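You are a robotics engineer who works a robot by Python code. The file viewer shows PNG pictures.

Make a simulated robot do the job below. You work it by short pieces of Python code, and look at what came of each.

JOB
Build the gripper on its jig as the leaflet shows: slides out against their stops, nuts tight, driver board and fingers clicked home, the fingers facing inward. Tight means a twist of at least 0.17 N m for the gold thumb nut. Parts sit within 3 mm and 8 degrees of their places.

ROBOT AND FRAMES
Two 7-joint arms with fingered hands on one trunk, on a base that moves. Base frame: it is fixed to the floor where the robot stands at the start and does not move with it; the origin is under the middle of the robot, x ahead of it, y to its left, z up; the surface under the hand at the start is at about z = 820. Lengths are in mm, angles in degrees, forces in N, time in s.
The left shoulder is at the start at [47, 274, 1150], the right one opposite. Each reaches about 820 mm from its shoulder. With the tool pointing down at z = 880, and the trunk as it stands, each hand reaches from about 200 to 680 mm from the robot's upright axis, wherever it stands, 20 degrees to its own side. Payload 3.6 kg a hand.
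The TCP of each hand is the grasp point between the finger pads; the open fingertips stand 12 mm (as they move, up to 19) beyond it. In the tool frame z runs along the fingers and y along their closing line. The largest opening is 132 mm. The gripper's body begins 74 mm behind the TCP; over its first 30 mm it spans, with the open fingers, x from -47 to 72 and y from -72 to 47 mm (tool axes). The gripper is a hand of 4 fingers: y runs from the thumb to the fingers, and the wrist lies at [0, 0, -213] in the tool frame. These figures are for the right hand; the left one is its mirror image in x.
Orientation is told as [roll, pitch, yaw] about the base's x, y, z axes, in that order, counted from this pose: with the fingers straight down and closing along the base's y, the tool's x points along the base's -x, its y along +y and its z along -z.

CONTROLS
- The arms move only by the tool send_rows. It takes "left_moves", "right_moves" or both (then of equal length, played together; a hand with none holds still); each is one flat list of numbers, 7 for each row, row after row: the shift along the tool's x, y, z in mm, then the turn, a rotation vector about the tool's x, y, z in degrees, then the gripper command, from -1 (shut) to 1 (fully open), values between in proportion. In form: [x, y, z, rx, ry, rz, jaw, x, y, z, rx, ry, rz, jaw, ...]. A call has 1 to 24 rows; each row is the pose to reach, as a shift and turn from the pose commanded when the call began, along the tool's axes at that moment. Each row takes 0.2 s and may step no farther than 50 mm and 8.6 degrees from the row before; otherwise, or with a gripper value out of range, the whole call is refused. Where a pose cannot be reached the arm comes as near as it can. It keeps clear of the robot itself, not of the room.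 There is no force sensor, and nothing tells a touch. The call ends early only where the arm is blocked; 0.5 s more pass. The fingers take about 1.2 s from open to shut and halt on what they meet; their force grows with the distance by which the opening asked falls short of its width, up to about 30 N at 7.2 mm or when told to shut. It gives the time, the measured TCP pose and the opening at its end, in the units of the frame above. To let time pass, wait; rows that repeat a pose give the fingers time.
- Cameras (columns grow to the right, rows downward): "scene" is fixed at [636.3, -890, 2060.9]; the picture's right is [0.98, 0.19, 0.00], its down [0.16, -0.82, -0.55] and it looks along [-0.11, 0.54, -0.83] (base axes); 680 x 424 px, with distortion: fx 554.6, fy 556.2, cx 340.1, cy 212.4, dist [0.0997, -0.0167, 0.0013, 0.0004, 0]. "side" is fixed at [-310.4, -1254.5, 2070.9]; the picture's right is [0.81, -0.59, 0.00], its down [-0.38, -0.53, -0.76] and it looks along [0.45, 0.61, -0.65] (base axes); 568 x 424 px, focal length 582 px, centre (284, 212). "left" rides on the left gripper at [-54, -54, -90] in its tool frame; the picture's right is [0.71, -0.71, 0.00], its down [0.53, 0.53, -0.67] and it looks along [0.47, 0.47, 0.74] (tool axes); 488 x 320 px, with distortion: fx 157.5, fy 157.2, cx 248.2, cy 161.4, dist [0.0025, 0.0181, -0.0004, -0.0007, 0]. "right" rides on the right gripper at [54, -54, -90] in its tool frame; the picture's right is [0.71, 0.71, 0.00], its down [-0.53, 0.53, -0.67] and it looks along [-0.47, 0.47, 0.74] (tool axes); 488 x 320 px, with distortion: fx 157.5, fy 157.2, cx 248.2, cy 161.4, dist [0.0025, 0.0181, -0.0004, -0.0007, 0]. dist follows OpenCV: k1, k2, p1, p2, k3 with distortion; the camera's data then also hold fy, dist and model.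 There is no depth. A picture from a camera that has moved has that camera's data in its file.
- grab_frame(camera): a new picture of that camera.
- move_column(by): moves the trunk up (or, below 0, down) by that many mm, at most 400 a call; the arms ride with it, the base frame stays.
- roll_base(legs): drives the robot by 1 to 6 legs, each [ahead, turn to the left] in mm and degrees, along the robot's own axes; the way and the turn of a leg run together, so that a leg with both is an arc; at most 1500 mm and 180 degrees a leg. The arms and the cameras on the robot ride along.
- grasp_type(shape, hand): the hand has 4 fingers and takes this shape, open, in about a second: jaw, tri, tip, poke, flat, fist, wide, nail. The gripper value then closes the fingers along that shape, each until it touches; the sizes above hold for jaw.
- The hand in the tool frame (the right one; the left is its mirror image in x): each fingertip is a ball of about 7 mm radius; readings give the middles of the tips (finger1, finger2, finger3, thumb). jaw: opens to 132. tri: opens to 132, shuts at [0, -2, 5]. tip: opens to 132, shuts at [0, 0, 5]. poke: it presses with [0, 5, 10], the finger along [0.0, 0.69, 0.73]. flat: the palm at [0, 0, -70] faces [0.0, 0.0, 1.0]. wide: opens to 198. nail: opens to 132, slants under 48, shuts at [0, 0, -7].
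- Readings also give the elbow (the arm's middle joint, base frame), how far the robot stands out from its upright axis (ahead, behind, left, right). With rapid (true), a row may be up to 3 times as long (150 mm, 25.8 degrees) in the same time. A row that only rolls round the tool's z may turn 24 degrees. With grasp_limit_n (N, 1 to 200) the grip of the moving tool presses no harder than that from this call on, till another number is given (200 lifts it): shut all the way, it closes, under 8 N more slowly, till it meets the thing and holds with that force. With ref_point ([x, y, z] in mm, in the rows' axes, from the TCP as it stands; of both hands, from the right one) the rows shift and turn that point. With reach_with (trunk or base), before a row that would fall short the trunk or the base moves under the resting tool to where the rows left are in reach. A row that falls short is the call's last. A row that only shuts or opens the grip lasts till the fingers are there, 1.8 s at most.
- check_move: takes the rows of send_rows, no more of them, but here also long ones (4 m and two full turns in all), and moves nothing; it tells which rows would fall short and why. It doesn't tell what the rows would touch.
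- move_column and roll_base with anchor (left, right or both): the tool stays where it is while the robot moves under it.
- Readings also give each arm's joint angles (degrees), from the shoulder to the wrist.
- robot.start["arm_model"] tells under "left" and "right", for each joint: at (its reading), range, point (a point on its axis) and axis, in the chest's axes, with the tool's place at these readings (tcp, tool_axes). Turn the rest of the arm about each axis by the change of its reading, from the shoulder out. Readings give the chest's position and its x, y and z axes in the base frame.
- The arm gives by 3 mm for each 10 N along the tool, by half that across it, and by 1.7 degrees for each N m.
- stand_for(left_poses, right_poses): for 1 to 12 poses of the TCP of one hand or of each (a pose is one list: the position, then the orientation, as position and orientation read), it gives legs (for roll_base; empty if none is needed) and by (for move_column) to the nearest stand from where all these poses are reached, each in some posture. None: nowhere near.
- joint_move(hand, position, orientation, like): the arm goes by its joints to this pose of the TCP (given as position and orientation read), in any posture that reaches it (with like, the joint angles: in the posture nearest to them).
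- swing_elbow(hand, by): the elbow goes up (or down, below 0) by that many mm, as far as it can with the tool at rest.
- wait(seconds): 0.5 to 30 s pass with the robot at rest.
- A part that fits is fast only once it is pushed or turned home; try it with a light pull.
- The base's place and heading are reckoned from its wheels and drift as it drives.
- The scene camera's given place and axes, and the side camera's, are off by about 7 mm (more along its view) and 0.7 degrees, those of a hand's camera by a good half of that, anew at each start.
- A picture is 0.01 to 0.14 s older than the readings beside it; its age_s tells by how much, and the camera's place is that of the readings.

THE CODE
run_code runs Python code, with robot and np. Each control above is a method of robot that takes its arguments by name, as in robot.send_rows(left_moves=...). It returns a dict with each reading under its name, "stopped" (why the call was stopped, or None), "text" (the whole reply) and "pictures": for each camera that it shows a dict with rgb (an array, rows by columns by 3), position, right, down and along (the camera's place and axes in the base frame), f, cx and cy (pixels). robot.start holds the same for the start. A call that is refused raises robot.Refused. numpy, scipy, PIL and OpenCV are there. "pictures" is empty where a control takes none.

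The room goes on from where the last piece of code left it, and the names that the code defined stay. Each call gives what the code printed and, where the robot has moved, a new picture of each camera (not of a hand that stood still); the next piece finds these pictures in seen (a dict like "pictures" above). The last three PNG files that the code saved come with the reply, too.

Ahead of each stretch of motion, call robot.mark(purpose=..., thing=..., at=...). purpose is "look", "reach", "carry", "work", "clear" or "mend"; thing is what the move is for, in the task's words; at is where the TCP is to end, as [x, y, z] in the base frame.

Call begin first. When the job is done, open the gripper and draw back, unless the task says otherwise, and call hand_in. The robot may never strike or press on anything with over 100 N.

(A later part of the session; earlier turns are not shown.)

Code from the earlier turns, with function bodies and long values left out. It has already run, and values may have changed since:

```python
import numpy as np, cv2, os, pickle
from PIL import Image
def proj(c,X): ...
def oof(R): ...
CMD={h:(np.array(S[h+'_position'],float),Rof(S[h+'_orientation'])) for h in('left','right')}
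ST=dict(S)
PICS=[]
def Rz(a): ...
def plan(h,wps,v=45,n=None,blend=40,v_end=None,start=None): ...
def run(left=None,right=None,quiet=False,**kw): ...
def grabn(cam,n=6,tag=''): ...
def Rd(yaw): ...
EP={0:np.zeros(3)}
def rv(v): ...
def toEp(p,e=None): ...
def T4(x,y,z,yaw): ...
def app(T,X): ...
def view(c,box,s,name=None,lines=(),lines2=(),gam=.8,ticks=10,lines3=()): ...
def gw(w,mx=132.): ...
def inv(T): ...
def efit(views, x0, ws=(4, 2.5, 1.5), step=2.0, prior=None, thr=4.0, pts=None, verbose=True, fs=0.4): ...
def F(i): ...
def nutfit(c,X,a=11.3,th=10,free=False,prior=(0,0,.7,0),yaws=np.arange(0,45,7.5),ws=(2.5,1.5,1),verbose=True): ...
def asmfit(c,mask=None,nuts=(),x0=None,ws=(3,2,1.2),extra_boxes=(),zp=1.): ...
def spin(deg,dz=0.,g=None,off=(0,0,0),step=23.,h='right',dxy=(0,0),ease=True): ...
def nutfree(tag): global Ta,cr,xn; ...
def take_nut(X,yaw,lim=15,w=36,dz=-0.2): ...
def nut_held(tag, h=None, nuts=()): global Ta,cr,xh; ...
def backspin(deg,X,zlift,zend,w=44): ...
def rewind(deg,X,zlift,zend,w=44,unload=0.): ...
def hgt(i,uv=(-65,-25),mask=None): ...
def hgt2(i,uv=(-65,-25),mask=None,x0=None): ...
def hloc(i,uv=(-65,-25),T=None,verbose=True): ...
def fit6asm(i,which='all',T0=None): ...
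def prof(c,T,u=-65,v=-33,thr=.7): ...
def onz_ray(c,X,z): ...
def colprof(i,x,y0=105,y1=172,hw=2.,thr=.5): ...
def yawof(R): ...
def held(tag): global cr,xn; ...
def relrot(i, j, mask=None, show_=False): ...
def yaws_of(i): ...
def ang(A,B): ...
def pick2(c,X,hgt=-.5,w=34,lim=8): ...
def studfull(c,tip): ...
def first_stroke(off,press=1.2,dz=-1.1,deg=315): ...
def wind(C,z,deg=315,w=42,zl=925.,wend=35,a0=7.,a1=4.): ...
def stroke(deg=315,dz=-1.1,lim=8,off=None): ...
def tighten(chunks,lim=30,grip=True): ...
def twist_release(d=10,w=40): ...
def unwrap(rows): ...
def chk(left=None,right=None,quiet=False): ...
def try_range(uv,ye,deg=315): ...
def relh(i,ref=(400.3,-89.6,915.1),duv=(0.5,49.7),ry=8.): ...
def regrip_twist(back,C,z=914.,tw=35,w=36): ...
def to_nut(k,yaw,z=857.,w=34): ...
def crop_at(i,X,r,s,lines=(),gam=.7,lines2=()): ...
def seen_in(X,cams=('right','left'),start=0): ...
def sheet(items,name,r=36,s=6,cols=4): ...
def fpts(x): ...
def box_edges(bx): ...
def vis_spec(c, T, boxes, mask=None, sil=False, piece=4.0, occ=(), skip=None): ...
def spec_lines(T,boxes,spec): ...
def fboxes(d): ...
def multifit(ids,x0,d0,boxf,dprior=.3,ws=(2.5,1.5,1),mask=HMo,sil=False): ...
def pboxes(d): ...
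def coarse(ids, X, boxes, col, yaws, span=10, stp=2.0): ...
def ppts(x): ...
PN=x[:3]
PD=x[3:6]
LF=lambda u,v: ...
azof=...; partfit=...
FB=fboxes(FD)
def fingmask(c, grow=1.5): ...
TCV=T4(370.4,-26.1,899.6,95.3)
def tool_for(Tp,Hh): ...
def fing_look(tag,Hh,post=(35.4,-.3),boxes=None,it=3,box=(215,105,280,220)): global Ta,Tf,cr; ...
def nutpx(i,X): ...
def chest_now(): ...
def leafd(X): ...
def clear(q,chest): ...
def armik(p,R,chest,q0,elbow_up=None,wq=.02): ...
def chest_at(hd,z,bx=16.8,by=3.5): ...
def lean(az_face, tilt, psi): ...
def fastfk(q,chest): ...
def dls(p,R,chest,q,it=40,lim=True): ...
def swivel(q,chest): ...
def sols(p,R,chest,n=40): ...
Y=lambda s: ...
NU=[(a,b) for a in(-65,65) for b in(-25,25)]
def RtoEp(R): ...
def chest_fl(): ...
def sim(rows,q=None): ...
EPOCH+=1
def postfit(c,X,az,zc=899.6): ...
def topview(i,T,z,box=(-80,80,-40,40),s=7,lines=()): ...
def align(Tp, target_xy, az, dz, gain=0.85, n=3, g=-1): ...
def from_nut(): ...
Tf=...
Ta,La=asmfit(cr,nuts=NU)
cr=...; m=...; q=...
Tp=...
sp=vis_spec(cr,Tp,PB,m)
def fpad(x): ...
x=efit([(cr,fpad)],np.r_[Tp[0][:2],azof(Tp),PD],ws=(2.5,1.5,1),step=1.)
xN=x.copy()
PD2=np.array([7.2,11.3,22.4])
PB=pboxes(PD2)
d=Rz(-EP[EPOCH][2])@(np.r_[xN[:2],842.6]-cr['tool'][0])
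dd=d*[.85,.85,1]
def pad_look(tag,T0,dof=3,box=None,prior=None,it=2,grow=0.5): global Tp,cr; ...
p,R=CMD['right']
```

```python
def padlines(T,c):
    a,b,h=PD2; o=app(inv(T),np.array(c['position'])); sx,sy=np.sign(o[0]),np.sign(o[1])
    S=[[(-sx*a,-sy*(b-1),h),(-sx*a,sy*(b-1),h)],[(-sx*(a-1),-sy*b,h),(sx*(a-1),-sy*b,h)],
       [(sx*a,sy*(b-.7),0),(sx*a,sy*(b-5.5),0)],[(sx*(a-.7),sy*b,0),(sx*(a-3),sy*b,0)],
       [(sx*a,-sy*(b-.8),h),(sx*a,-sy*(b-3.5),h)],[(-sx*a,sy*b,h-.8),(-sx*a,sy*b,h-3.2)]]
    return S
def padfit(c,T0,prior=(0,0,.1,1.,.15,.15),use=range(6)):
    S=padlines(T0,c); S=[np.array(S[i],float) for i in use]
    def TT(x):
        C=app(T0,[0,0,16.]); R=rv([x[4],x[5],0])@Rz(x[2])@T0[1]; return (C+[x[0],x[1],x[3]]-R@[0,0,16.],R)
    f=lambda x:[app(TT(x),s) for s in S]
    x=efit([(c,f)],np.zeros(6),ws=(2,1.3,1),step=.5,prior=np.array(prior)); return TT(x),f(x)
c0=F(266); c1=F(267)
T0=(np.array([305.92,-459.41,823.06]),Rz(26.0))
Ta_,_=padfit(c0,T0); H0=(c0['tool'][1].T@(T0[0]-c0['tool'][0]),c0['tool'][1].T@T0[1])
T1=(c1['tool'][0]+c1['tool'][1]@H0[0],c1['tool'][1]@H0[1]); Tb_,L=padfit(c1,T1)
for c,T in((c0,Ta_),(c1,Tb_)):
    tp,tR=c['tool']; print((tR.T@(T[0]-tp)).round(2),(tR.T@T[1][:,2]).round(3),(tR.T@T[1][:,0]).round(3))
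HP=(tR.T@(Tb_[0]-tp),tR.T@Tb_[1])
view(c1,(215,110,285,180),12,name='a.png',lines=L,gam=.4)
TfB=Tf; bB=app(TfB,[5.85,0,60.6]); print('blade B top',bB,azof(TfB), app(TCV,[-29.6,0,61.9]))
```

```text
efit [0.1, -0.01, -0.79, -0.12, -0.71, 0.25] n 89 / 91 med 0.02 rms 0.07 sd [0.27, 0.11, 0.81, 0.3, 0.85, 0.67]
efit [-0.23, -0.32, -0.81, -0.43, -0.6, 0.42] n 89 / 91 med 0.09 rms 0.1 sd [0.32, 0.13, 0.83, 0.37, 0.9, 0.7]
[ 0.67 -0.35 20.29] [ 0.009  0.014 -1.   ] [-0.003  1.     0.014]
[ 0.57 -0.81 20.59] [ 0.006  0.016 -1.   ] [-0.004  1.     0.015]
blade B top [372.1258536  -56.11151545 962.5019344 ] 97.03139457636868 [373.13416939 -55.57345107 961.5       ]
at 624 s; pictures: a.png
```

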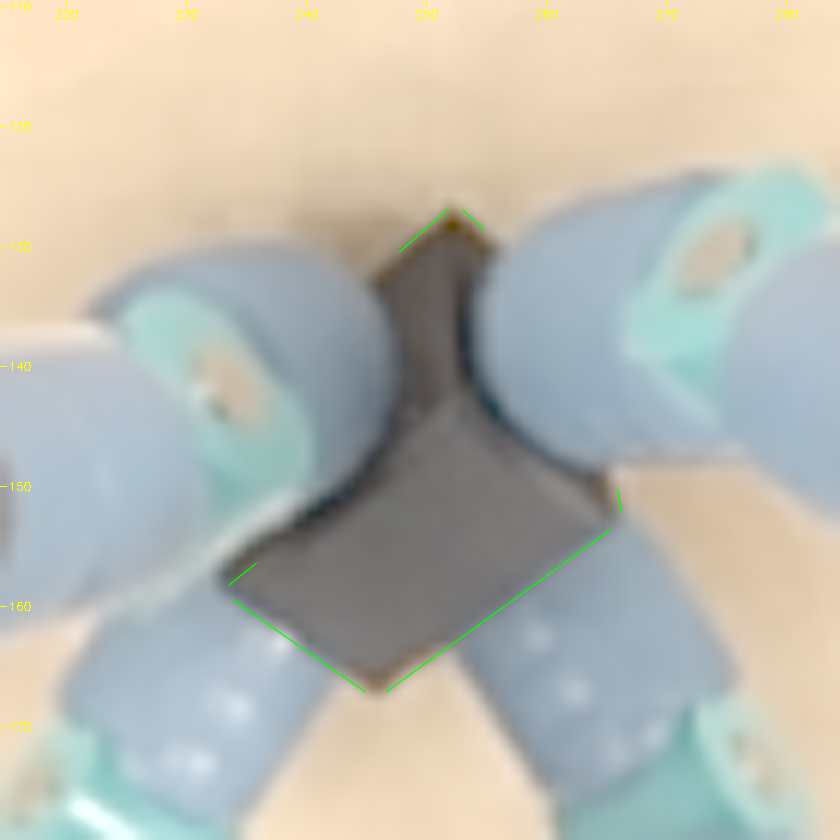

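```python
HP=(np.array([.7,-.7,20.6]),np.array([[0,1,0],[1,0,0],[0,0,-1.]]).T)
print(np.linalg.det(HP[1]))
pt,Rt=tool_for((np.array([372.6,-55.8,974.]),Rz(95.7)),HP); print(pt,oof(Rt))
p,R=CMD['right']
wps=[(p+[0,0,45],R,-1),(np.array([400,-350,945.]),RtoEp(Rd(-48)),-1),(np.array([425,-190,1002.]),RtoEp(Rd(-17)),-1),(toEp(pt),RtoEp(Rt),-1)]
rows=plan('right',wps,v=40,blend=30); t=chk(right=rows+[(toEp(pt)-[0,0,40],RtoEp(Rt),-1)]); print(len(rows))
for r in rows: print(r[0].round(0),np.round(oof(r[1]),0))
```

```text
1.0
[373.22701507 -55.03393728 994.6       ] [0.  0.  5.7]
every row is in reach
15
[ 303. -464.  861.] [  0.   0. -65.]
[ 308. -458.  889.] [  0.   0. -64.]
[ 331. -431.  906.] [  0.   0. -60.]
[ 354. -403.  919.] [  0.   0. -56.]
[ 378. -375.  933.] [  0.   0. -52.]
[ 398. -345.  946.] [  0.   0. -47.]
[ 406. -310.  959.] [  0.   0. -41.]
[ 412. -275.  972.] [  0.   0. -34.]
[ 417. -239.  984.] [  0.   0. -27.]
[ 422. -204.  996.] [  0.   0. -20.]
[ 416. -167. 1001.] [  0.   0. -13.]
[ 401. -130.  999.] [ 0.  0. -7.]
[387. -94. 997.] [ 0.  0. -1.]
[377. -70. 995.] [0. 0. 3.]
[373. -58. 995.] [0. 0. 5.]
at 624 s; pictures: scene, side
```

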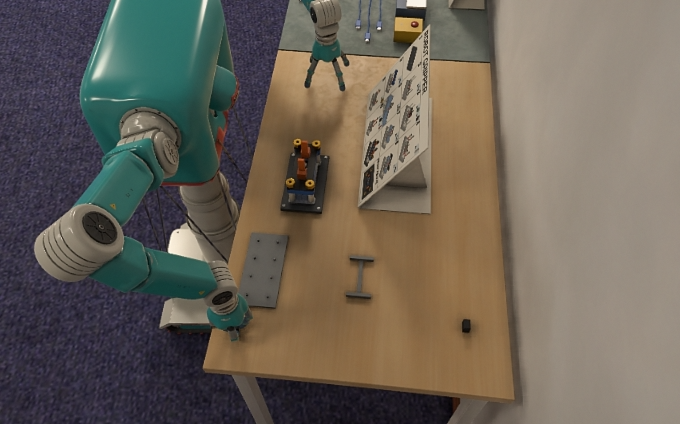

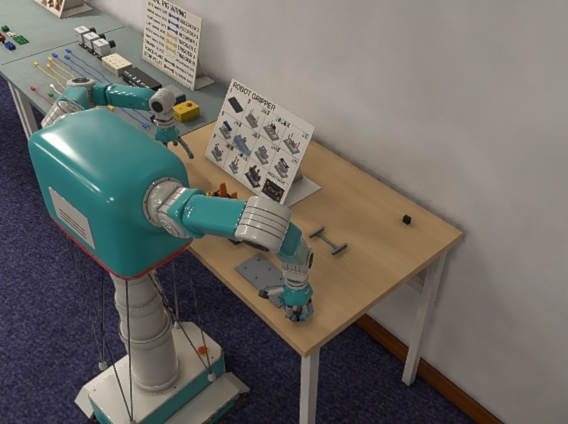

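```python
robot.mark(purpose='carry',thing='near pad',at=[float(v) for v in pt])
run(right=rows)
cr=grabn('right',10,'pad 1 over blade'); cr=F(len(PICS)-1); tp,tR=cr['tool']
Tp=(tp+tR@HP[0],tR@HP[1]); m=fingmask(cr,grow=0.)
Lp=[app(Tp,np.array(s,float)) for s in padlines(Tp,cr)]
TfA=(app(TCV,[35.1,-.3,1.2]),Rz(95.3+180)); TfB0=(app(TCV,[-35.5,-.3,1.2]),Rz(95.3))
Lf=spec_lines(TfB0,FB,vis_spec(cr,TfB0,FB,m))+spec_lines(TfA,FB,vis_spec(cr,TfA,FB,m))
box=(205,70,305,180); a=view(cr,box,7,lines=Lp,lines2=Lf,gam=.5); b=view(cr,box,7,gam=.45); Image.fromarray(np.hstack([a,b])).save('a.png'); print(ST['right_fingertips'])
```

```text
right t 627.3 pos [370.2 -56.4 995. ] ori [-0.2, 0.0, 5.3] w 12.9 | meas-cmd [-2.6  1.9  0.4] [-0.2 -0.   0.1] q [79.7, 45.7, -59.8, 127.8, 94.5, -98.8, 12.4]
[[14.5, -0.2, 5.6], [-0.3, 13.2, 5.3], [-16.0, 0.0, 5.3], [0.2, -11.0, 5.4]]
at 627 s; pictures: scene, right, side, a.png
```

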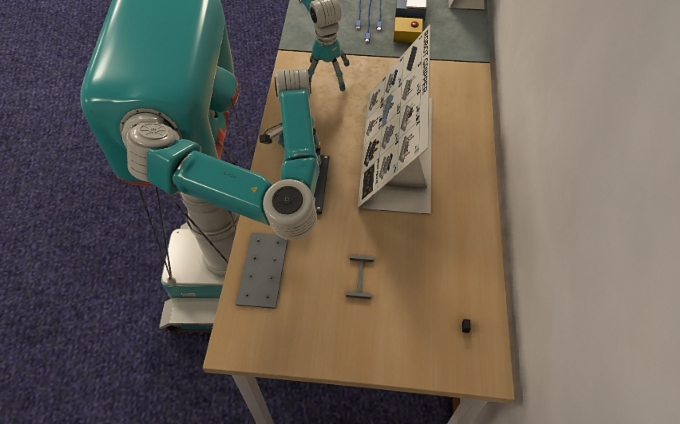

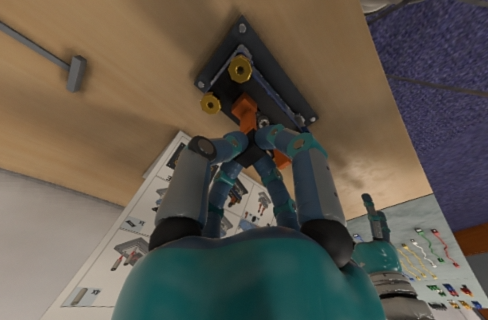

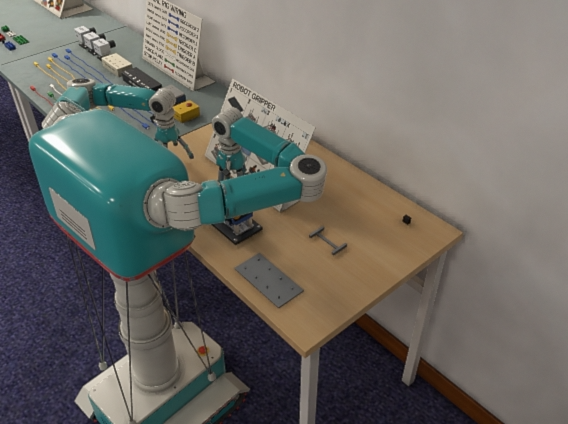

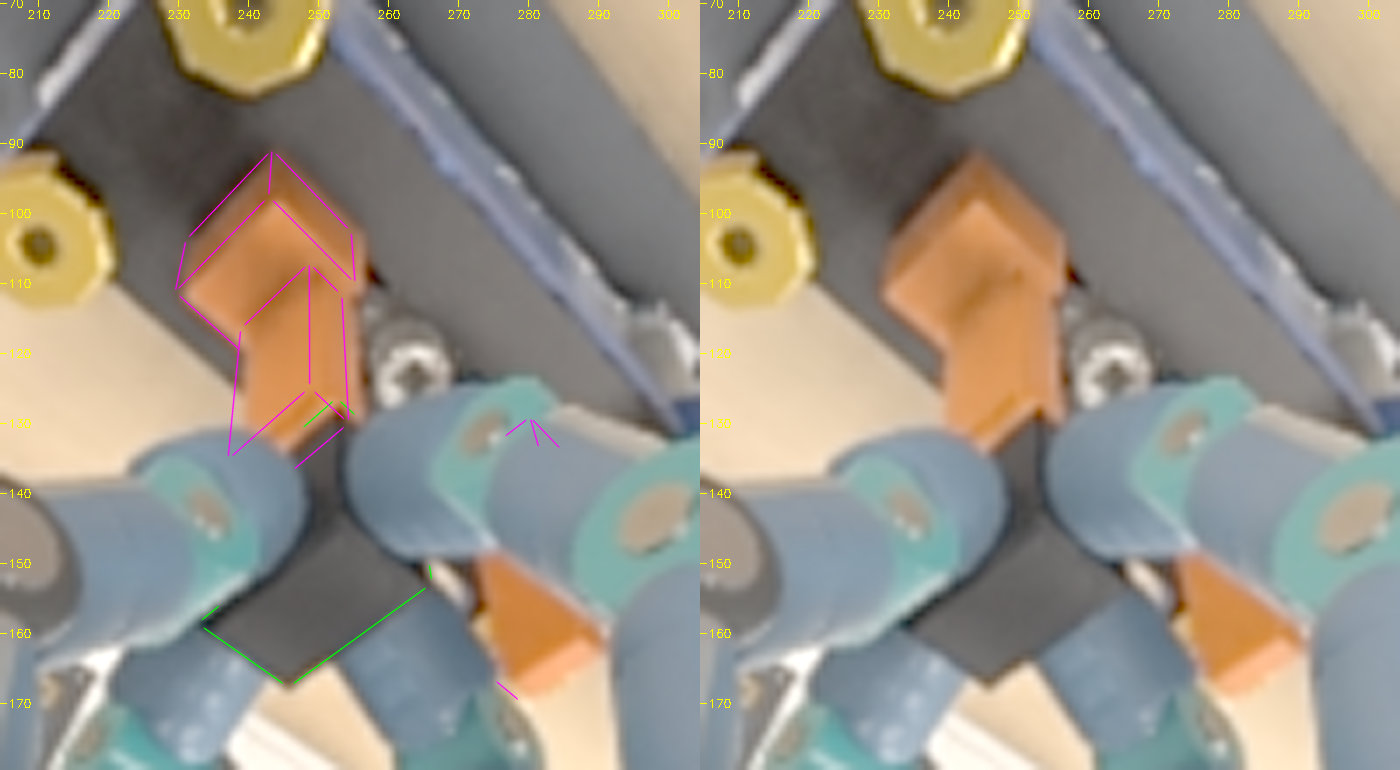

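```python
def padmask(c,T,grow=1):
    m=fingmask(c,grow=0.).astype(np.uint8); a,b,h=PD2
    q=proj(c,app(T,np.array([[sx*a,sy*b,z] for sx in(-1,1) for sy in(-1,1) for z in(0,h)]))); hull=cv2.convexHull(np.round(q*16).astype(np.int32)); mm=np.zeros_like(m); cv2.fillConvexPoly(mm,hull,1,8,4)
    if grow: mm=cv2.dilate(mm,np.ones((2*grow+1,2*grow+1),np.uint8))
    return (m|mm).astype(bool)
def both(c,Tp0,Tf0,box=(215,80,285,175),dofF=4,use=range(6),pp=(0,0,.1,1.5,.15,.15)):
    global Tp,Tf,Ta
    Tp,Lp=padfit(c,Tp0,use=use,prior=pp); m=padmask(c,Tp); Tf=Tf0
    for k in range(2): Tf,Lf=partfit(c,Tf,FB,mask=m,dof=dofF,prior=np.array([0,0,.3,1.,.5,.5])[:dofF],ws=(3,2,1.2))
    Ta,La=asmfit(c,nuts=NU)
    a=view(c,box,9,lines=Lp,lines2=Lf,gam=.5); b=view(c,box,9,gam=.45); Image.fromarray(np.hstack([a,b])).save('a.png')
    tp,tR=c['tool']; bt=app(Tf,[5.85,0,60.6])
    print('pad in tool',(tR.T@(Tp[0]-tp)).round(2),'pad up',Tp[1][:,2].round(3),'az',round(azof(Tp),1)); print('finger in assembly',app(inv(Ta),Tf[0]).round(2),'az',round(azof(Tf),1),'up',Tf[1][:,2].round(3))
    print('blade top',bt.round(2),'pad foot',Tp[0].round(2),'pad foot from blade top (finger axes)',(Tf[1].T@(Tp[0]-bt)).round(2)); return bt
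bt=both(cr,Tp,(TfB0[0]+[-1.,1,0],TfB0[1]))
_=both(cr,Tp,Tf,dofF=6)
```

```text
efit [0.18, 0.5, -1.27, 0.29, 1.22, -1.6] n 91 / 91 med 0.12 rms 0.25 sd [0.22, 0.26, 0.86, 0.35, 0.68, 0.97]
efit [-0.73, -0.58, 0.87, 2.56] n 217 / 283 med 0.22 rms 0.32 sd [0.17, 0.2, 0.46, 0.69]
efit [-0.19, -0.19, -0.11, 0.81] n 217 / 284 med 0.18 rms 0.32 sd [0.15, 0.18, 0.44, 0.6]
efit [369.4, -27.05, 902.48, 95.15] n 299 / 351 med 0.39 rms 0.6 sd [0.1, 0.05, 0.3, 0.07]
pad in tool [-0.    0.08 20.3 ] pad up [-0.027 -0.018  0.999] az 94.5
finger in assembly [-34.24   0.41   1.69] az 96.1 up [0. 0. 1.]
blade top [371.44 -55.37 964.77] pad foot [370.89 -53.44 974.85] pad foot from blade top (finger axes) [ 1.98  0.35 10.08]
efit [-0.11, -0.14, -0.19, 0.18, 0.31, -0.49] n 91 / 91 med 0.12 rms 0.22 sd [0.18, 0.22, 0.83, 0.29, 0.64, 0.89]
efit [-0.1, -0.34, -0.57, 0.52, -0.93, 0.22] n 219 / 284 med 0.17 rms 0.26 sd [0.16, 0.15, 0.45, 0.53, 0.21, 0.22]
efit [-0.23, -0.28, -0.15, 0.51, -0.82, 0.51] n 219 / 280 med 0.22 rms 0.41 sd [0.17, 0.17, 0.51, 0.54, 0.35, 0.29]
efit [369.4, -27.05, 902.48, 95.15] n 299 / 351 med 0.39 rms 0.6 sd [0.1, 0.05, 0.3, 0.07]
pad in tool [-2.000e-02  2.000e-02  2.011e+01] pad up [-0.036 -0.024  0.999] az 94.3
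finger in assembly [-34.83   0.8    2.72] az 95.4 up [0.013 0.03  0.999]
blade top [371.96 -54.14 965.6 ] pad foot [370.91 -53.5  975.03] pad foot from blade top (finger axes) [0.46 1.13 9.44]
at 627 s; pictures: a.png
```

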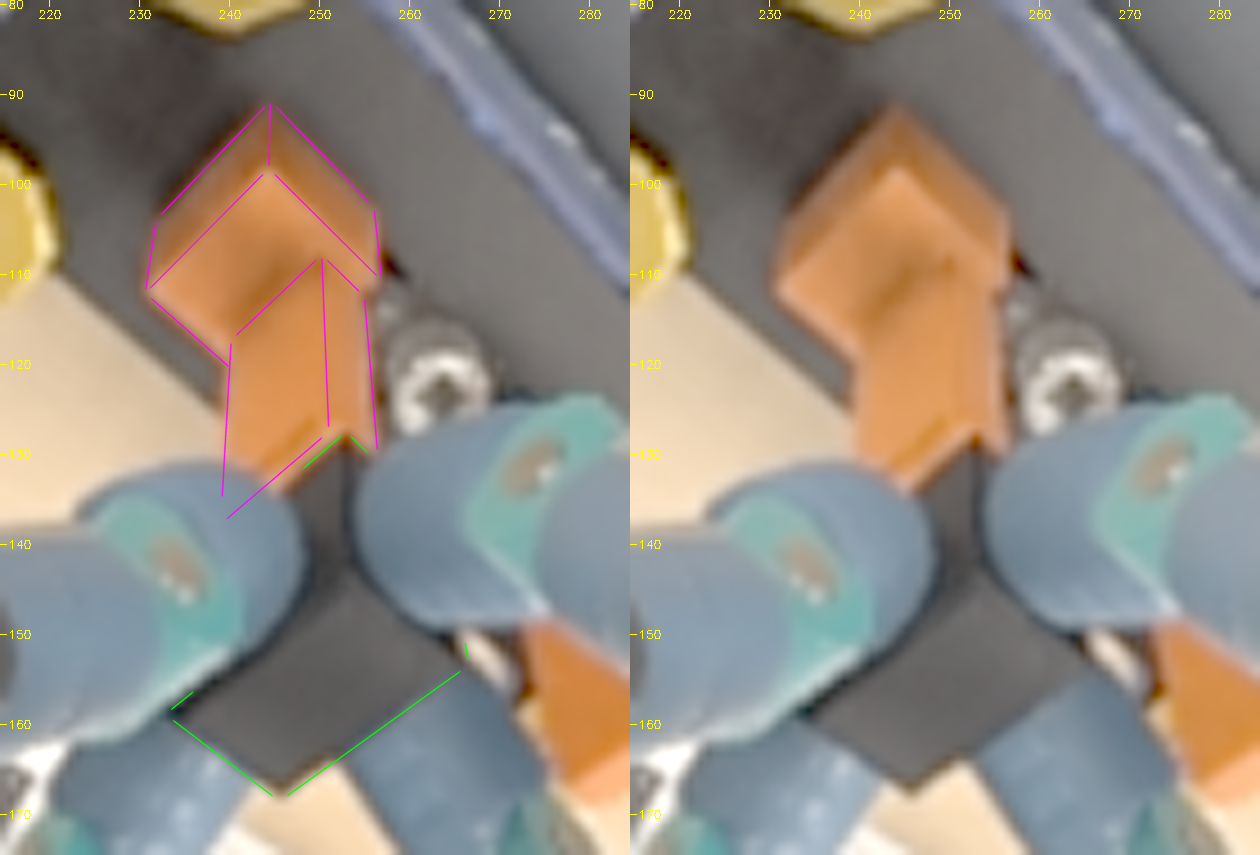

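```python
m=padmask(cr,Tp,grow=0); ims=[]
for z in (900.5,902,903.5):
    T=(np.r_[Tf[0][:2],z],Rz(95.6))
    for k in range(3): T,Lf=partfit(cr,T,FB,mask=m,dof=3,prior=np.array([0,0,1.]),ws=(3,2,1.2))
    bt=app(T,[5.85,0,60.6]); print(z,T[0].round(2),'pad foot from blade top',(T[1].T@(Tp[0]-bt)).round(2))
    top=[app(T,np.array([[2.1,-7.9,60.6],[2.1,7.9,60.6],[9.6,7.9,60.6]]))]
    ims.append(view(cr,(228,88,264,140),13,lines=Lf,lines2=top,gam=.7))
ims.append(view(cr,(228,88,264,140),13,gam=1.3))
Image.fromarray(np.hstack(ims)).save('a.png')
ns=[nutfit(cr,app(TCV,[-65.6,s*25,15.5]),a=11,th=10.5,prior=(0,0,.05,0),verbose=False)[0] for s in(1,-1)]; print(np.round(ns,2),np.linalg.norm(ns[0][:2]-ns[1][:2]))
print(app(TCV,[-65.6,25,15.5]),app(TCV,[-65.6,-25,15.5]))
```

```text
efit [1.18, 1.6, 0.08] n 232 / 292 med 0.29 rms 0.37 sd [0.06, 0.06, 0.32]
efit [-0.0, -0.02, 0.05] n 232 / 292 med 0.3 rms 0.36 sd [0.06, 0.06, 0.31]
efit [0.01, -0.01, -0.01] n 231 / 292 med 0.29 rms 0.36 sd [0.06, 0.06, 0.31]
900.5 [372.91 -60.25 900.5 ] pad foot from blade top [ 1.06  1.32 13.93]
efit [0.83, 1.16, 0.19] n 231 / 292 med 0.24 rms 0.34 sd [0.06, 0.06, 0.33]
efit [-0.01, 0.0, 0.12] n 233 / 294 med 0.22 rms 0.33 sd [0.06, 0.06, 0.32]
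efit [0.01, 0.01, 0.05] n 232 / 292 med 0.29 rms 0.35 sd [0.06, 0.06, 0.31]
902 [372.56 -60.64 902.  ] pad foot from blade top [ 1.42  0.89 12.43]
efit [0.46, 0.76, 0.34] n 229 / 292 med 0.2 rms 0.33 sd [0.06, 0.06, 0.37]
efit [0.01, -0.02, 0.11] n 223 / 288 med 0.19 rms 0.31 sd [0.06, 0.06, 0.31]
efit [-0.0, 0.0, 0.02] n 228 / 294 med 0.18 rms 0.32 sd [0.05, 0.06, 0.3]
903.5 [372.19 -61.06 903.5 ] pad foot from blade top [ 1.8   0.47 10.93]
[[350.92 -92.51 916.01  26.24]
 [400.93 -87.43 913.75  13.23]] 50.26395438001223
[351.56639308 -93.72880489 915.1       ] [401.35262799 -89.11027551 915.1       ]
at 627 s; pictures: a.png
```

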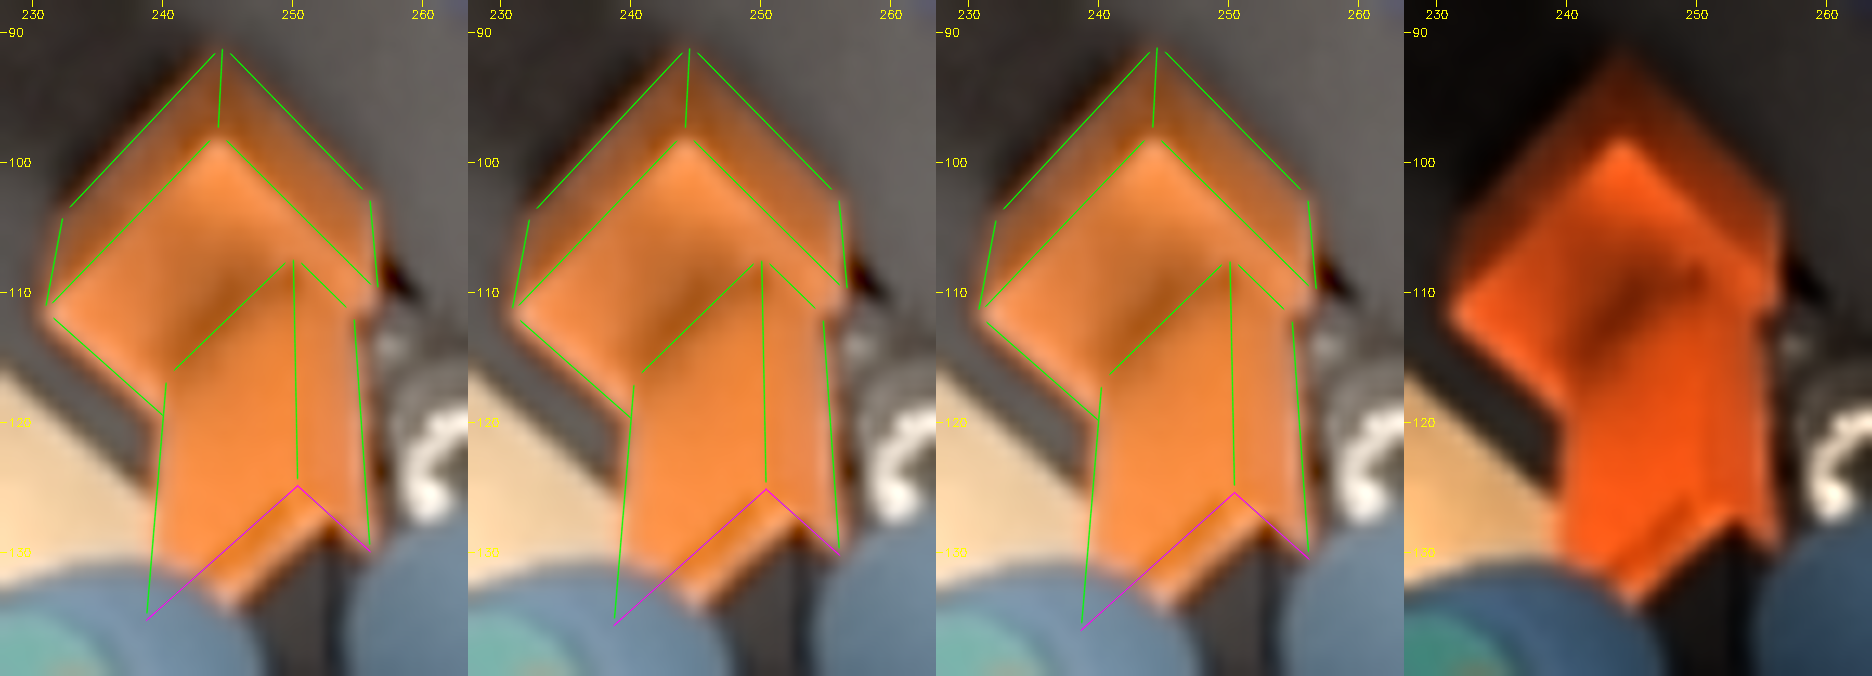

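```python
HP=(tR.T@(Tp[0]-tp),tR.T@Tp[1]); TfB1=(np.array([372.7,-60.5,901.4]),Rz(95.8))
p,R=CMD['right']; d=np.array([.6,-.5,-11.]); R2=Rz(1.0)@R
robot.mark(purpose='carry',thing='near pad',at=[372,-55,984])
run(right=[(p+d*[.8,.8,.6],R2,-1),(p+d,R2,-1)])
def pad_blade(tag,Tf0,zf=None,**k):
    global cr,Tp,Tf,HP
    cr=grabn('right',10,tag); cr=F(len(PICS)-1); tp,tR=cr['tool']
    Tp,Lp=padfit(cr,(tp+tR@HP[0],tR@HP[1]),**k); m=padmask(cr,Tp,grow=1); Tf=Tf0
    for i in range(3): Tf,Lf=partfit(cr,Tf,FB,mask=m,dof=3,prior=np.array([0,0,1.]),ws=(3,2,1.2))
    bt=app(Tf,[5.85,0,60.6]); box=(215,80,285,175)
    a=view(cr,box,9,lines=Lp,lines2=Lf,gam=.5); b=view(cr,box,9,gam=.45); Image.fromarray(np.hstack([a,b])).save('a.png')
    print(len(PICS)-1,'pad in tool',(tR.T@(Tp[0]-tp)).round(2),'up in tool',(tR.T@Tp[1][:,2]).round(3),'up',Tp[1][:,2].round(3),'az',round(azof(Tp),1),'| finger',Tf[0].round(2),round(azof(Tf),1))
    print('pad foot from blade top (finger axes)',(Tf[1].T@(Tp[0]-bt)).round(2),'tips',ST['right_fingertips'])
    return (tR.T@(Tp[0]-tp),tR.T@Tp[1])
HP1=pad_blade('pad 1 just over',TfB1)
```

```text
right t 628.2 pos [372.9 -58.  985.1] ori [-0.2, 0.1, 6.2] w 12.8 | meas-cmd [-0.5  0.8  1.5] [-0.2  0.1  0. ] q [78.4, 45.8, -60.7, 127.8, 92.7, -98.1, 10.8]
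efit [-0.11, -0.21, 0.18, 0.26, -0.25, 0.39] n 87 / 91 med 0.12 rms 0.23 sd [0.21, 0.27, 0.88, 0.37, 0.74, 0.88]
efit [0.8, -0.14, 0.7] n 217 / 252 med 0.23 rms 0.33 sd [0.06, 0.06, 0.31]
efit [0.0, 0.01, 0.2] n 217 / 249 med 0.23 rms 0.34 sd [0.06, 0.06, 0.27]
efit [-0.03, -0.02, 0.06] n 215 / 248 med 0.24 rms 0.32 sd [0.06, 0.06, 0.25]
269 pad in tool [ 0.23 -0.23 19.86] up in tool [ 0.031 -0.019 -0.999] up [-0.027 -0.02   0.999] az 95.5 | finger [373.47 -60.65 901.4 ] 96.8
pad foot from blade top (finger axes) [-0.18 -0.52  3.06] tips [[14.5, -0.2, 5.6], [-0.3, 13.2, 5.3], [-16.0, 0.0, 5.3], [0.2, -11.0, 5.4]]
at 628 s; pictures: scene, right, side, a.png
```

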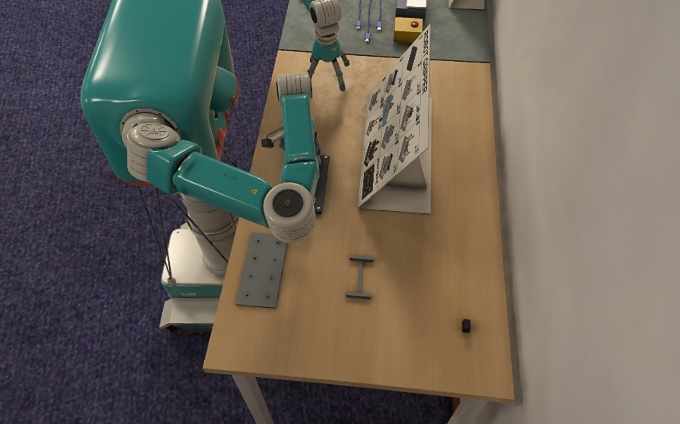

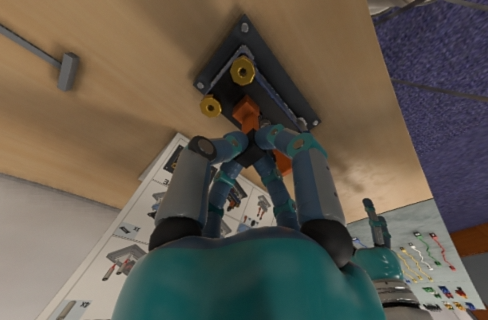

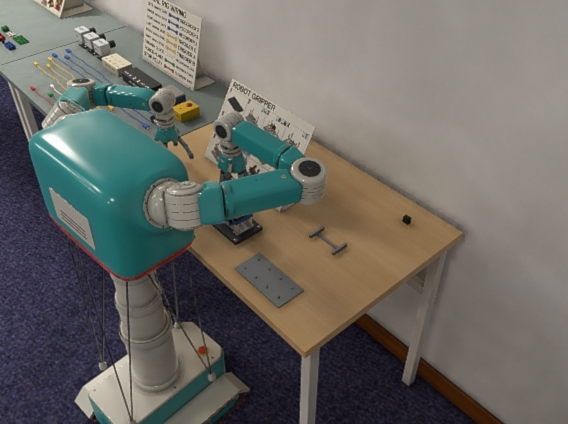

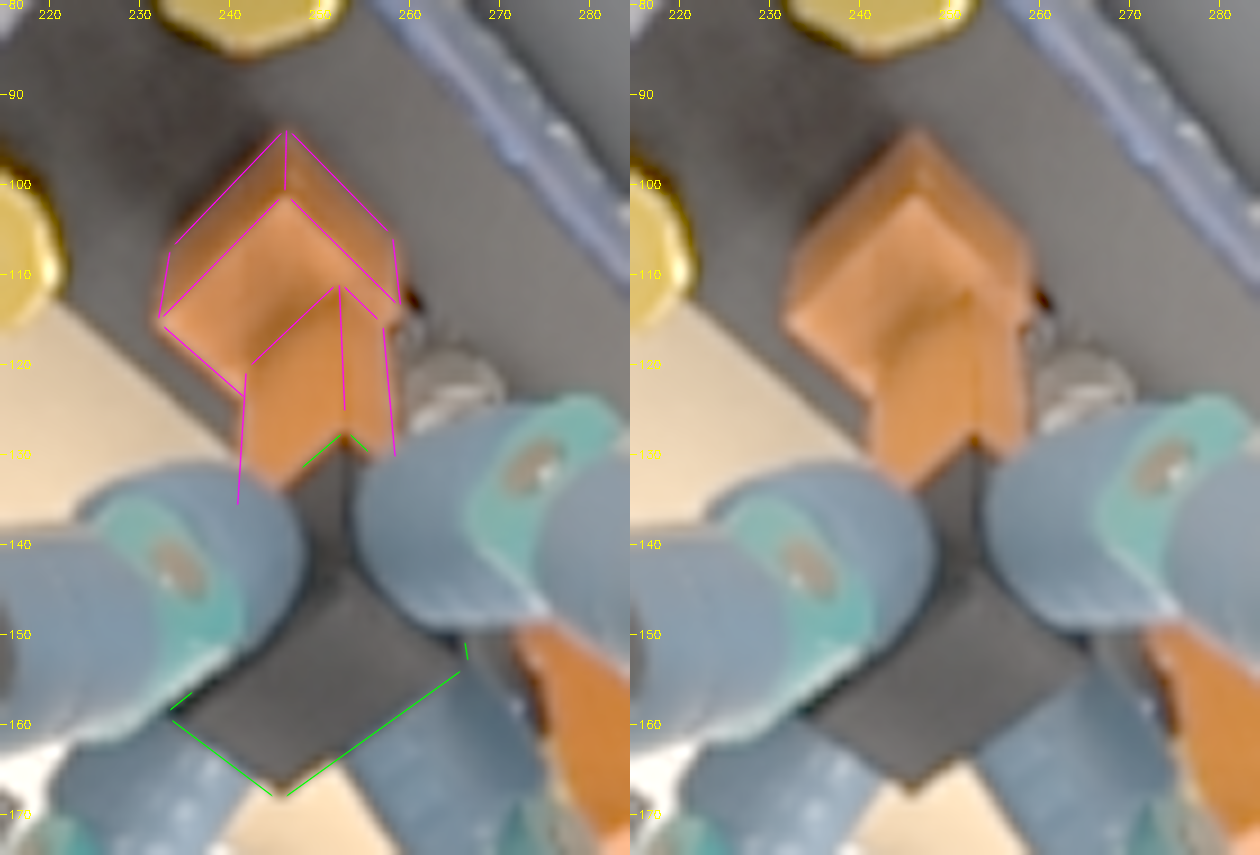

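```python
p,R=CMD['right']; d=np.array([-.3,0,-10.])
robot.mark(purpose='carry',thing='near pad',at=[373,-55,974])
run(right=[(p+d*[1,1,.35],R,-1),(p+d*[1,1,.7],R,-1),(p+d,R,-1)])
HP=HP1; HP1=pad_blade('pad 1 entering',Tf)
```

```text
right t 629.3 pos [373.8 -59.4 974. ] ori [-0.2, 0.1, 6.2] w 12.8 | meas-cmd [ 0.7 -0.6  0.4] [-0.2  0.1  0. ] q [77.2, 45.8, -61.6, 128.1, 91.0, -97.5, 10.6]
efit [-0.1, -0.07, -0.33, 0.16, 0.64, -0.07] n 87 / 91 med 0.12 rms 0.19 sd [0.2, 0.25, 0.87, 0.33, 0.7, 0.87]
efit [-0.06, 0.38, -0.21] n 177 / 216 med 0.25 rms 0.39 sd [0.06, 0.06, 0.31]
efit [0.05, -0.0, -0.21] n 178 / 221 med 0.24 rms 0.37 sd [0.06, 0.06, 0.31]
efit [-0.02, 0.01, -0.02] n 179 / 217 med 0.24 rms 0.39 sd [0.06, 0.06, 0.29]
270 pad in tool [ 0.3  -0.12 19.69] up in tool [ 0.034 -0.03  -0.999] up [-0.028 -0.032  0.999] az 95.1 | finger [373.44 -60.26 901.4 ] 96.3
pad foot from blade top (finger axes) [-1.06 -0.32 -7.3 ] tips [[14.5, -0.2, 5.6], [-0.3, 12.5, 5.3], [-16.0, 0.0, 5.3], [0.2, -11.0, 5.4]]
at 629 s; pictures: scene, right, side, a.png
```

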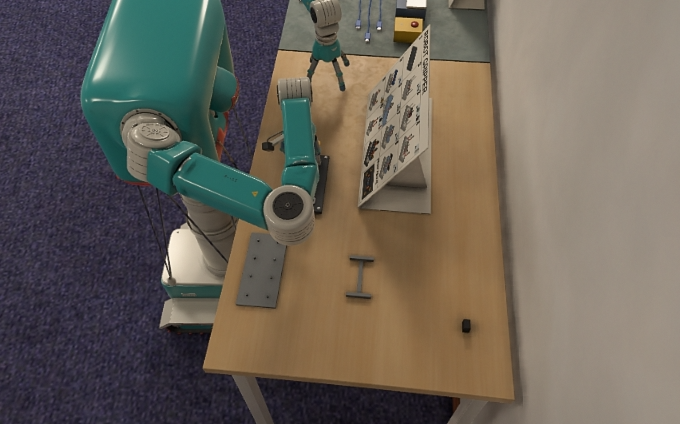

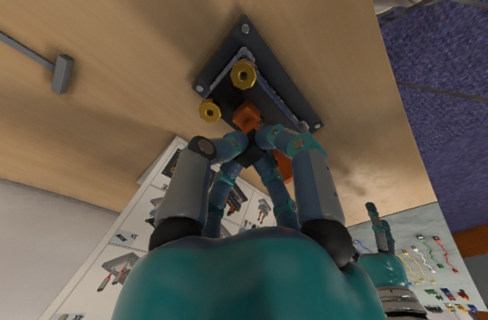

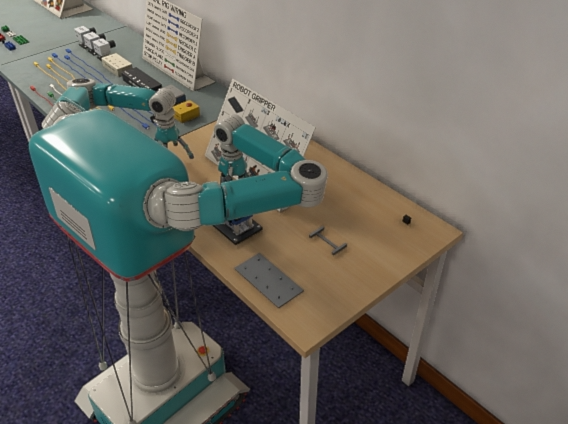

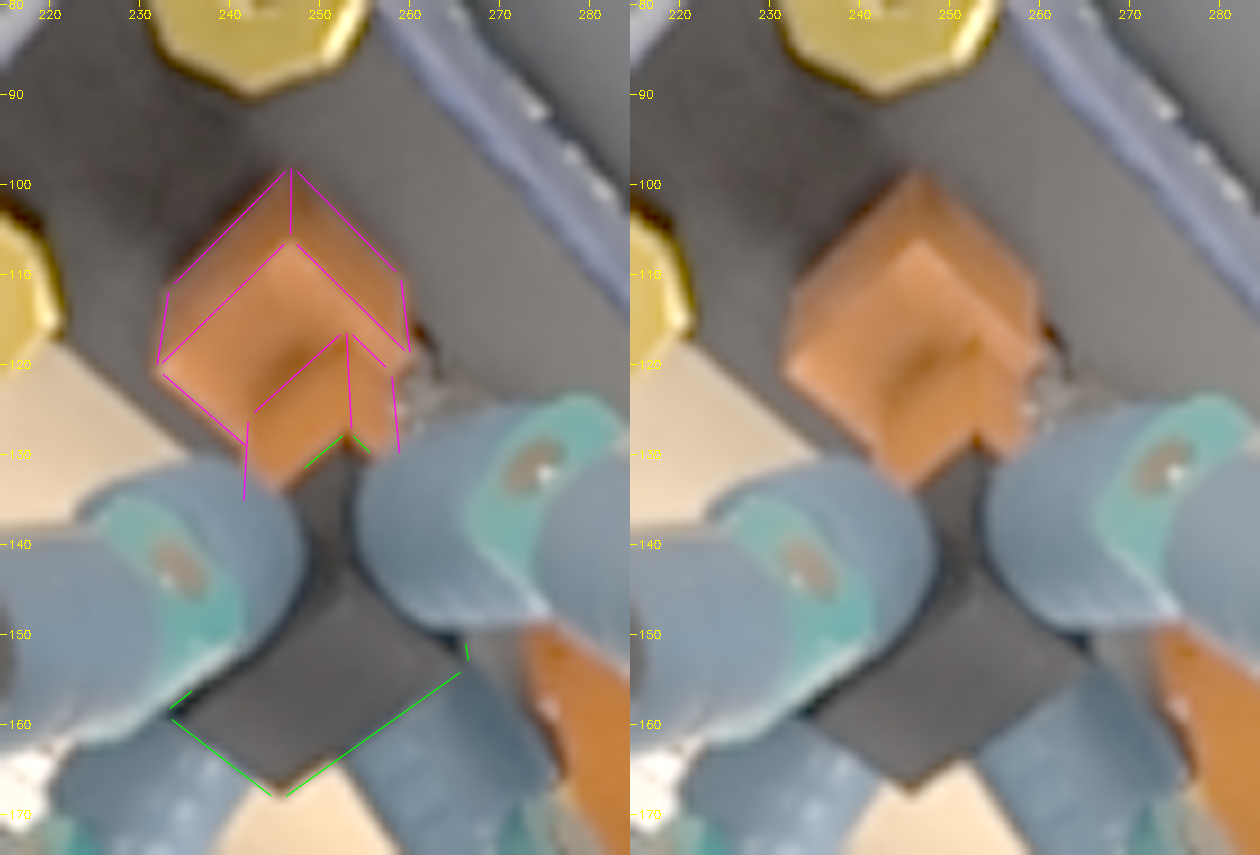

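```python
p,R=CMD['right']; d=np.array([-.2,.7,-13.5])
robot.mark(purpose='work',thing='near pad (push onto the blade)',at=[373,-55,962])
run(right=[(p+d*[.5,.5,.3],R,-1),(p+d*[1,1,.6],R,-1),(p+d*[1,1,.85],R,-1),(p+d,R,-1)],grasp_limit_n=25)
HP=HP1; HP1=pad_blade('pad 1 down',Tf)
```

```text
right t 630.6 pos [373.2 -59.5 961.7] ori [-0.1, 0.0, 6.2] w 12.9 | meas-cmd [ 0.3 -1.4  1.6] [-0.1 -0.   0. ] q [76.0, 45.5, -62.8, 128.1, 88.9, -96.7, 10.3]
efit [0.21, 0.52, 0.14, 0.25, -0.58, 0.26] n 88 / 91 med 0.09 rms 0.13 sd [0.2, 0.24, 0.85, 0.33, 0.67, 0.86]
efit [-0.13, -1.04, -0.18] n 147 / 185 med 0.19 rms 0.32 sd [0.06, 0.06, 0.31]
efit [0.02, -0.0, -0.06] n 148 / 189 med 0.19 rms 0.33 sd [0.06, 0.06, 0.29]
efit [-0.01, 0.0, 0.0] n 150 / 189 med 0.19 rms 0.35 sd [0.06, 0.06, 0.29]
271 pad in tool [ 0.13  0.22 19.45] up in tool [ 0.028 -0.021 -0.999] up [-0.026 -0.022  0.999] az 95.2 | finger [373.32 -61.3  901.4 ] 96.1
pad foot from blade top (finger axes) [ -0.06  -0.78 -19.5 ] tips [[14.5, -0.2, 5.6], [-0.2, 11.7, 3.8], [-14.5, 0.0, 4.2], [0.1, -10.1, 5.0]]
at 631 s; pictures: scene, right, side, a.png
```

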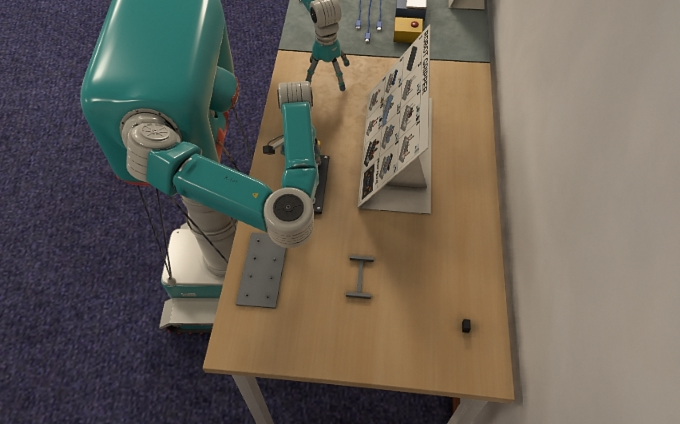

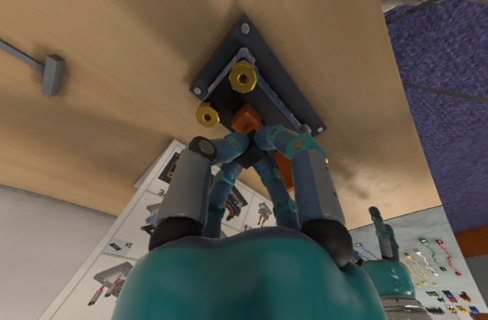

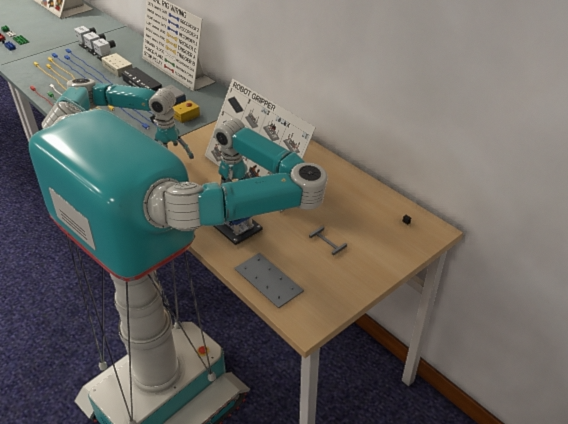

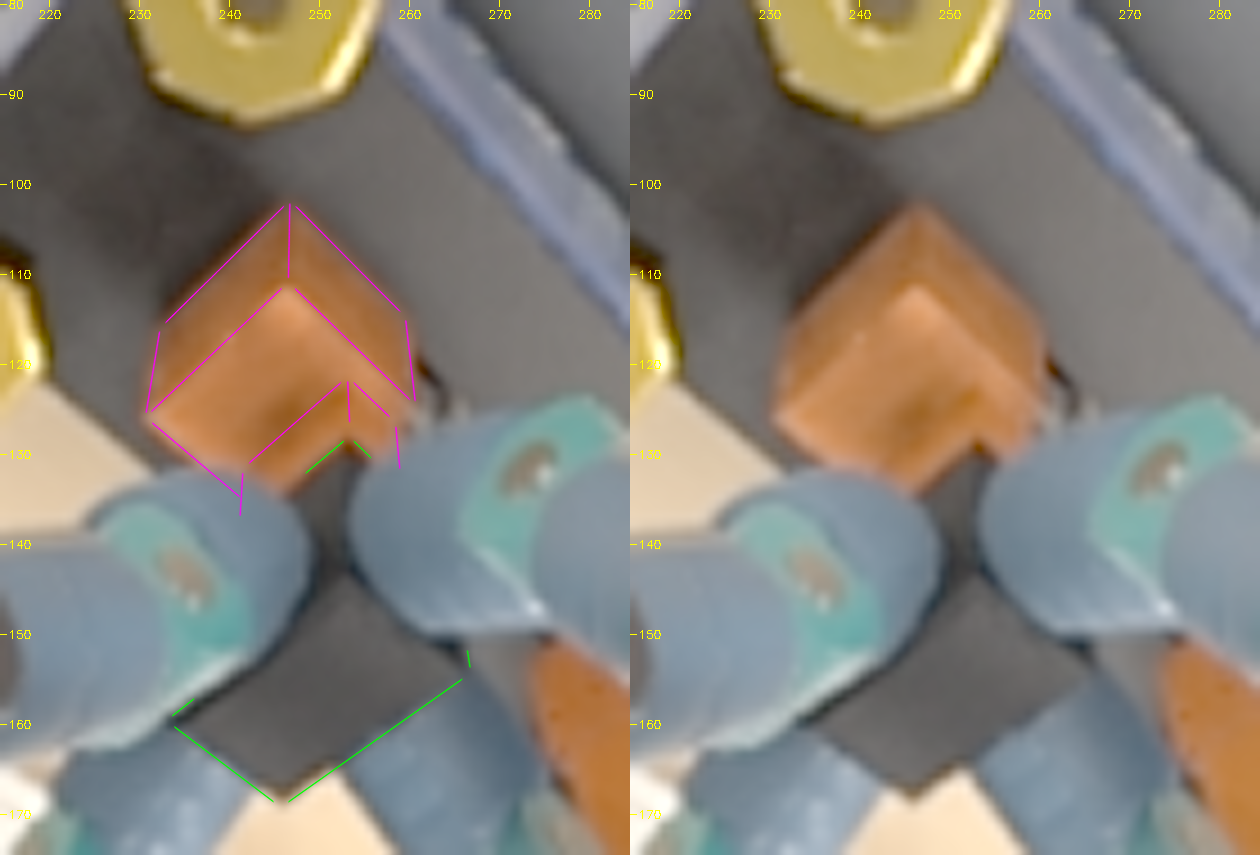

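```python
p,R=CMD['right']; pS=p.copy(); d=np.array([0,0,-5.5])
run(right=[(p+d*.5,R,-1),(p+d,R,-1)])
HP=HP1; HP1=pad_blade('pad 1 pressed',Tf)
def nutpx(i,uv=(-65,25)):
    c=F(i); x,_=nutfit(c,app(TCV,[*uv,15.5]),a=11,th=10.5,prior=(0,0,.2,0),verbose=False); return x.round(2),proj(c,[x[:3]])[0].round(2)
for i in range(269,len(PICS)): print(i,F(i)['tool'][0].round(1),nutpx(i),nutpx(i,(-65,-25)))
```

```text
right t 631.6 pos [374.6 -57.8 960.7] ori [0.2, -0.3, 6.2] w 12.8 | meas-cmd [1.7 0.3 6.1] [ 0.2 -0.3  0. ] q [75.9, 45.4, -62.9, 128.1, 88.5, -96.6, 10.3]
efit [0.08, -0.03, -0.81, 0.63, -0.76, 0.29] n 91 / 91 med 0.11 rms 0.2 sd [0.25, 0.33, 0.88, 0.43, 0.76, 0.89]
efit [-0.01, 0.52, -0.08] n 153 / 184 med 0.14 rms 0.32 sd [0.06, 0.06, 0.27]
efit [0.02, 0.01, -0.07] n 154 / 185 med 0.17 rms 0.32 sd [0.06, 0.06, 0.27]
efit [-0.0, -0.0, 0.01] n 153 / 185 med 0.15 rms 0.32 sd [0.06, 0.06, 0.27]
272 pad in tool [ 0.15 -0.03 18.82] up in tool [ 0.022 -0.008 -1.   ] up [-0.025 -0.014  1.   ] az 94.4 | finger [373.33 -60.77 901.4 ] 95.9
pad foot from blade top (finger axes) [  0.1   -0.78 -19.99] tips [[14.2, 0.0, 3.9], [-0.2, 11.7, 3.8], [-14.5, 0.0, 4.2], [0.1, -10.1, 5.0]]
269 [373.6 -54.6 984.9] (array([351.43, -92.81, 916.71,  24.47]), array([242.22,  72.17])) (array([402.52, -87.68, 912.47,  52.52]), array([209.66, 107.69]))
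270 [373.6 -55.3 974.4] (array([351.1 , -92.36, 916.64,  25.31]), array([242.83,  75.93])) (array([401.54, -87.3 , 913.66,   9.44]), array([208.91, 112.53]))
271 [373.6 -55.6 962. ] (array([351.08, -93.02, 915.09,  26.67]), array([242.47,  78.97])) (array([401.6 , -88.22, 913.02,  10.47]), array([206.4 , 117.22]))
272 [373.6 -54.8 960.8] (array([350.92, -92.76, 915.82,  25.31]), array([242.05,  78.62])) (array([401.43, -87.67, 912.75,   8.9 ]), array([205.98, 117.05]))
at 632 s; pictures: scene, side, a.png
```

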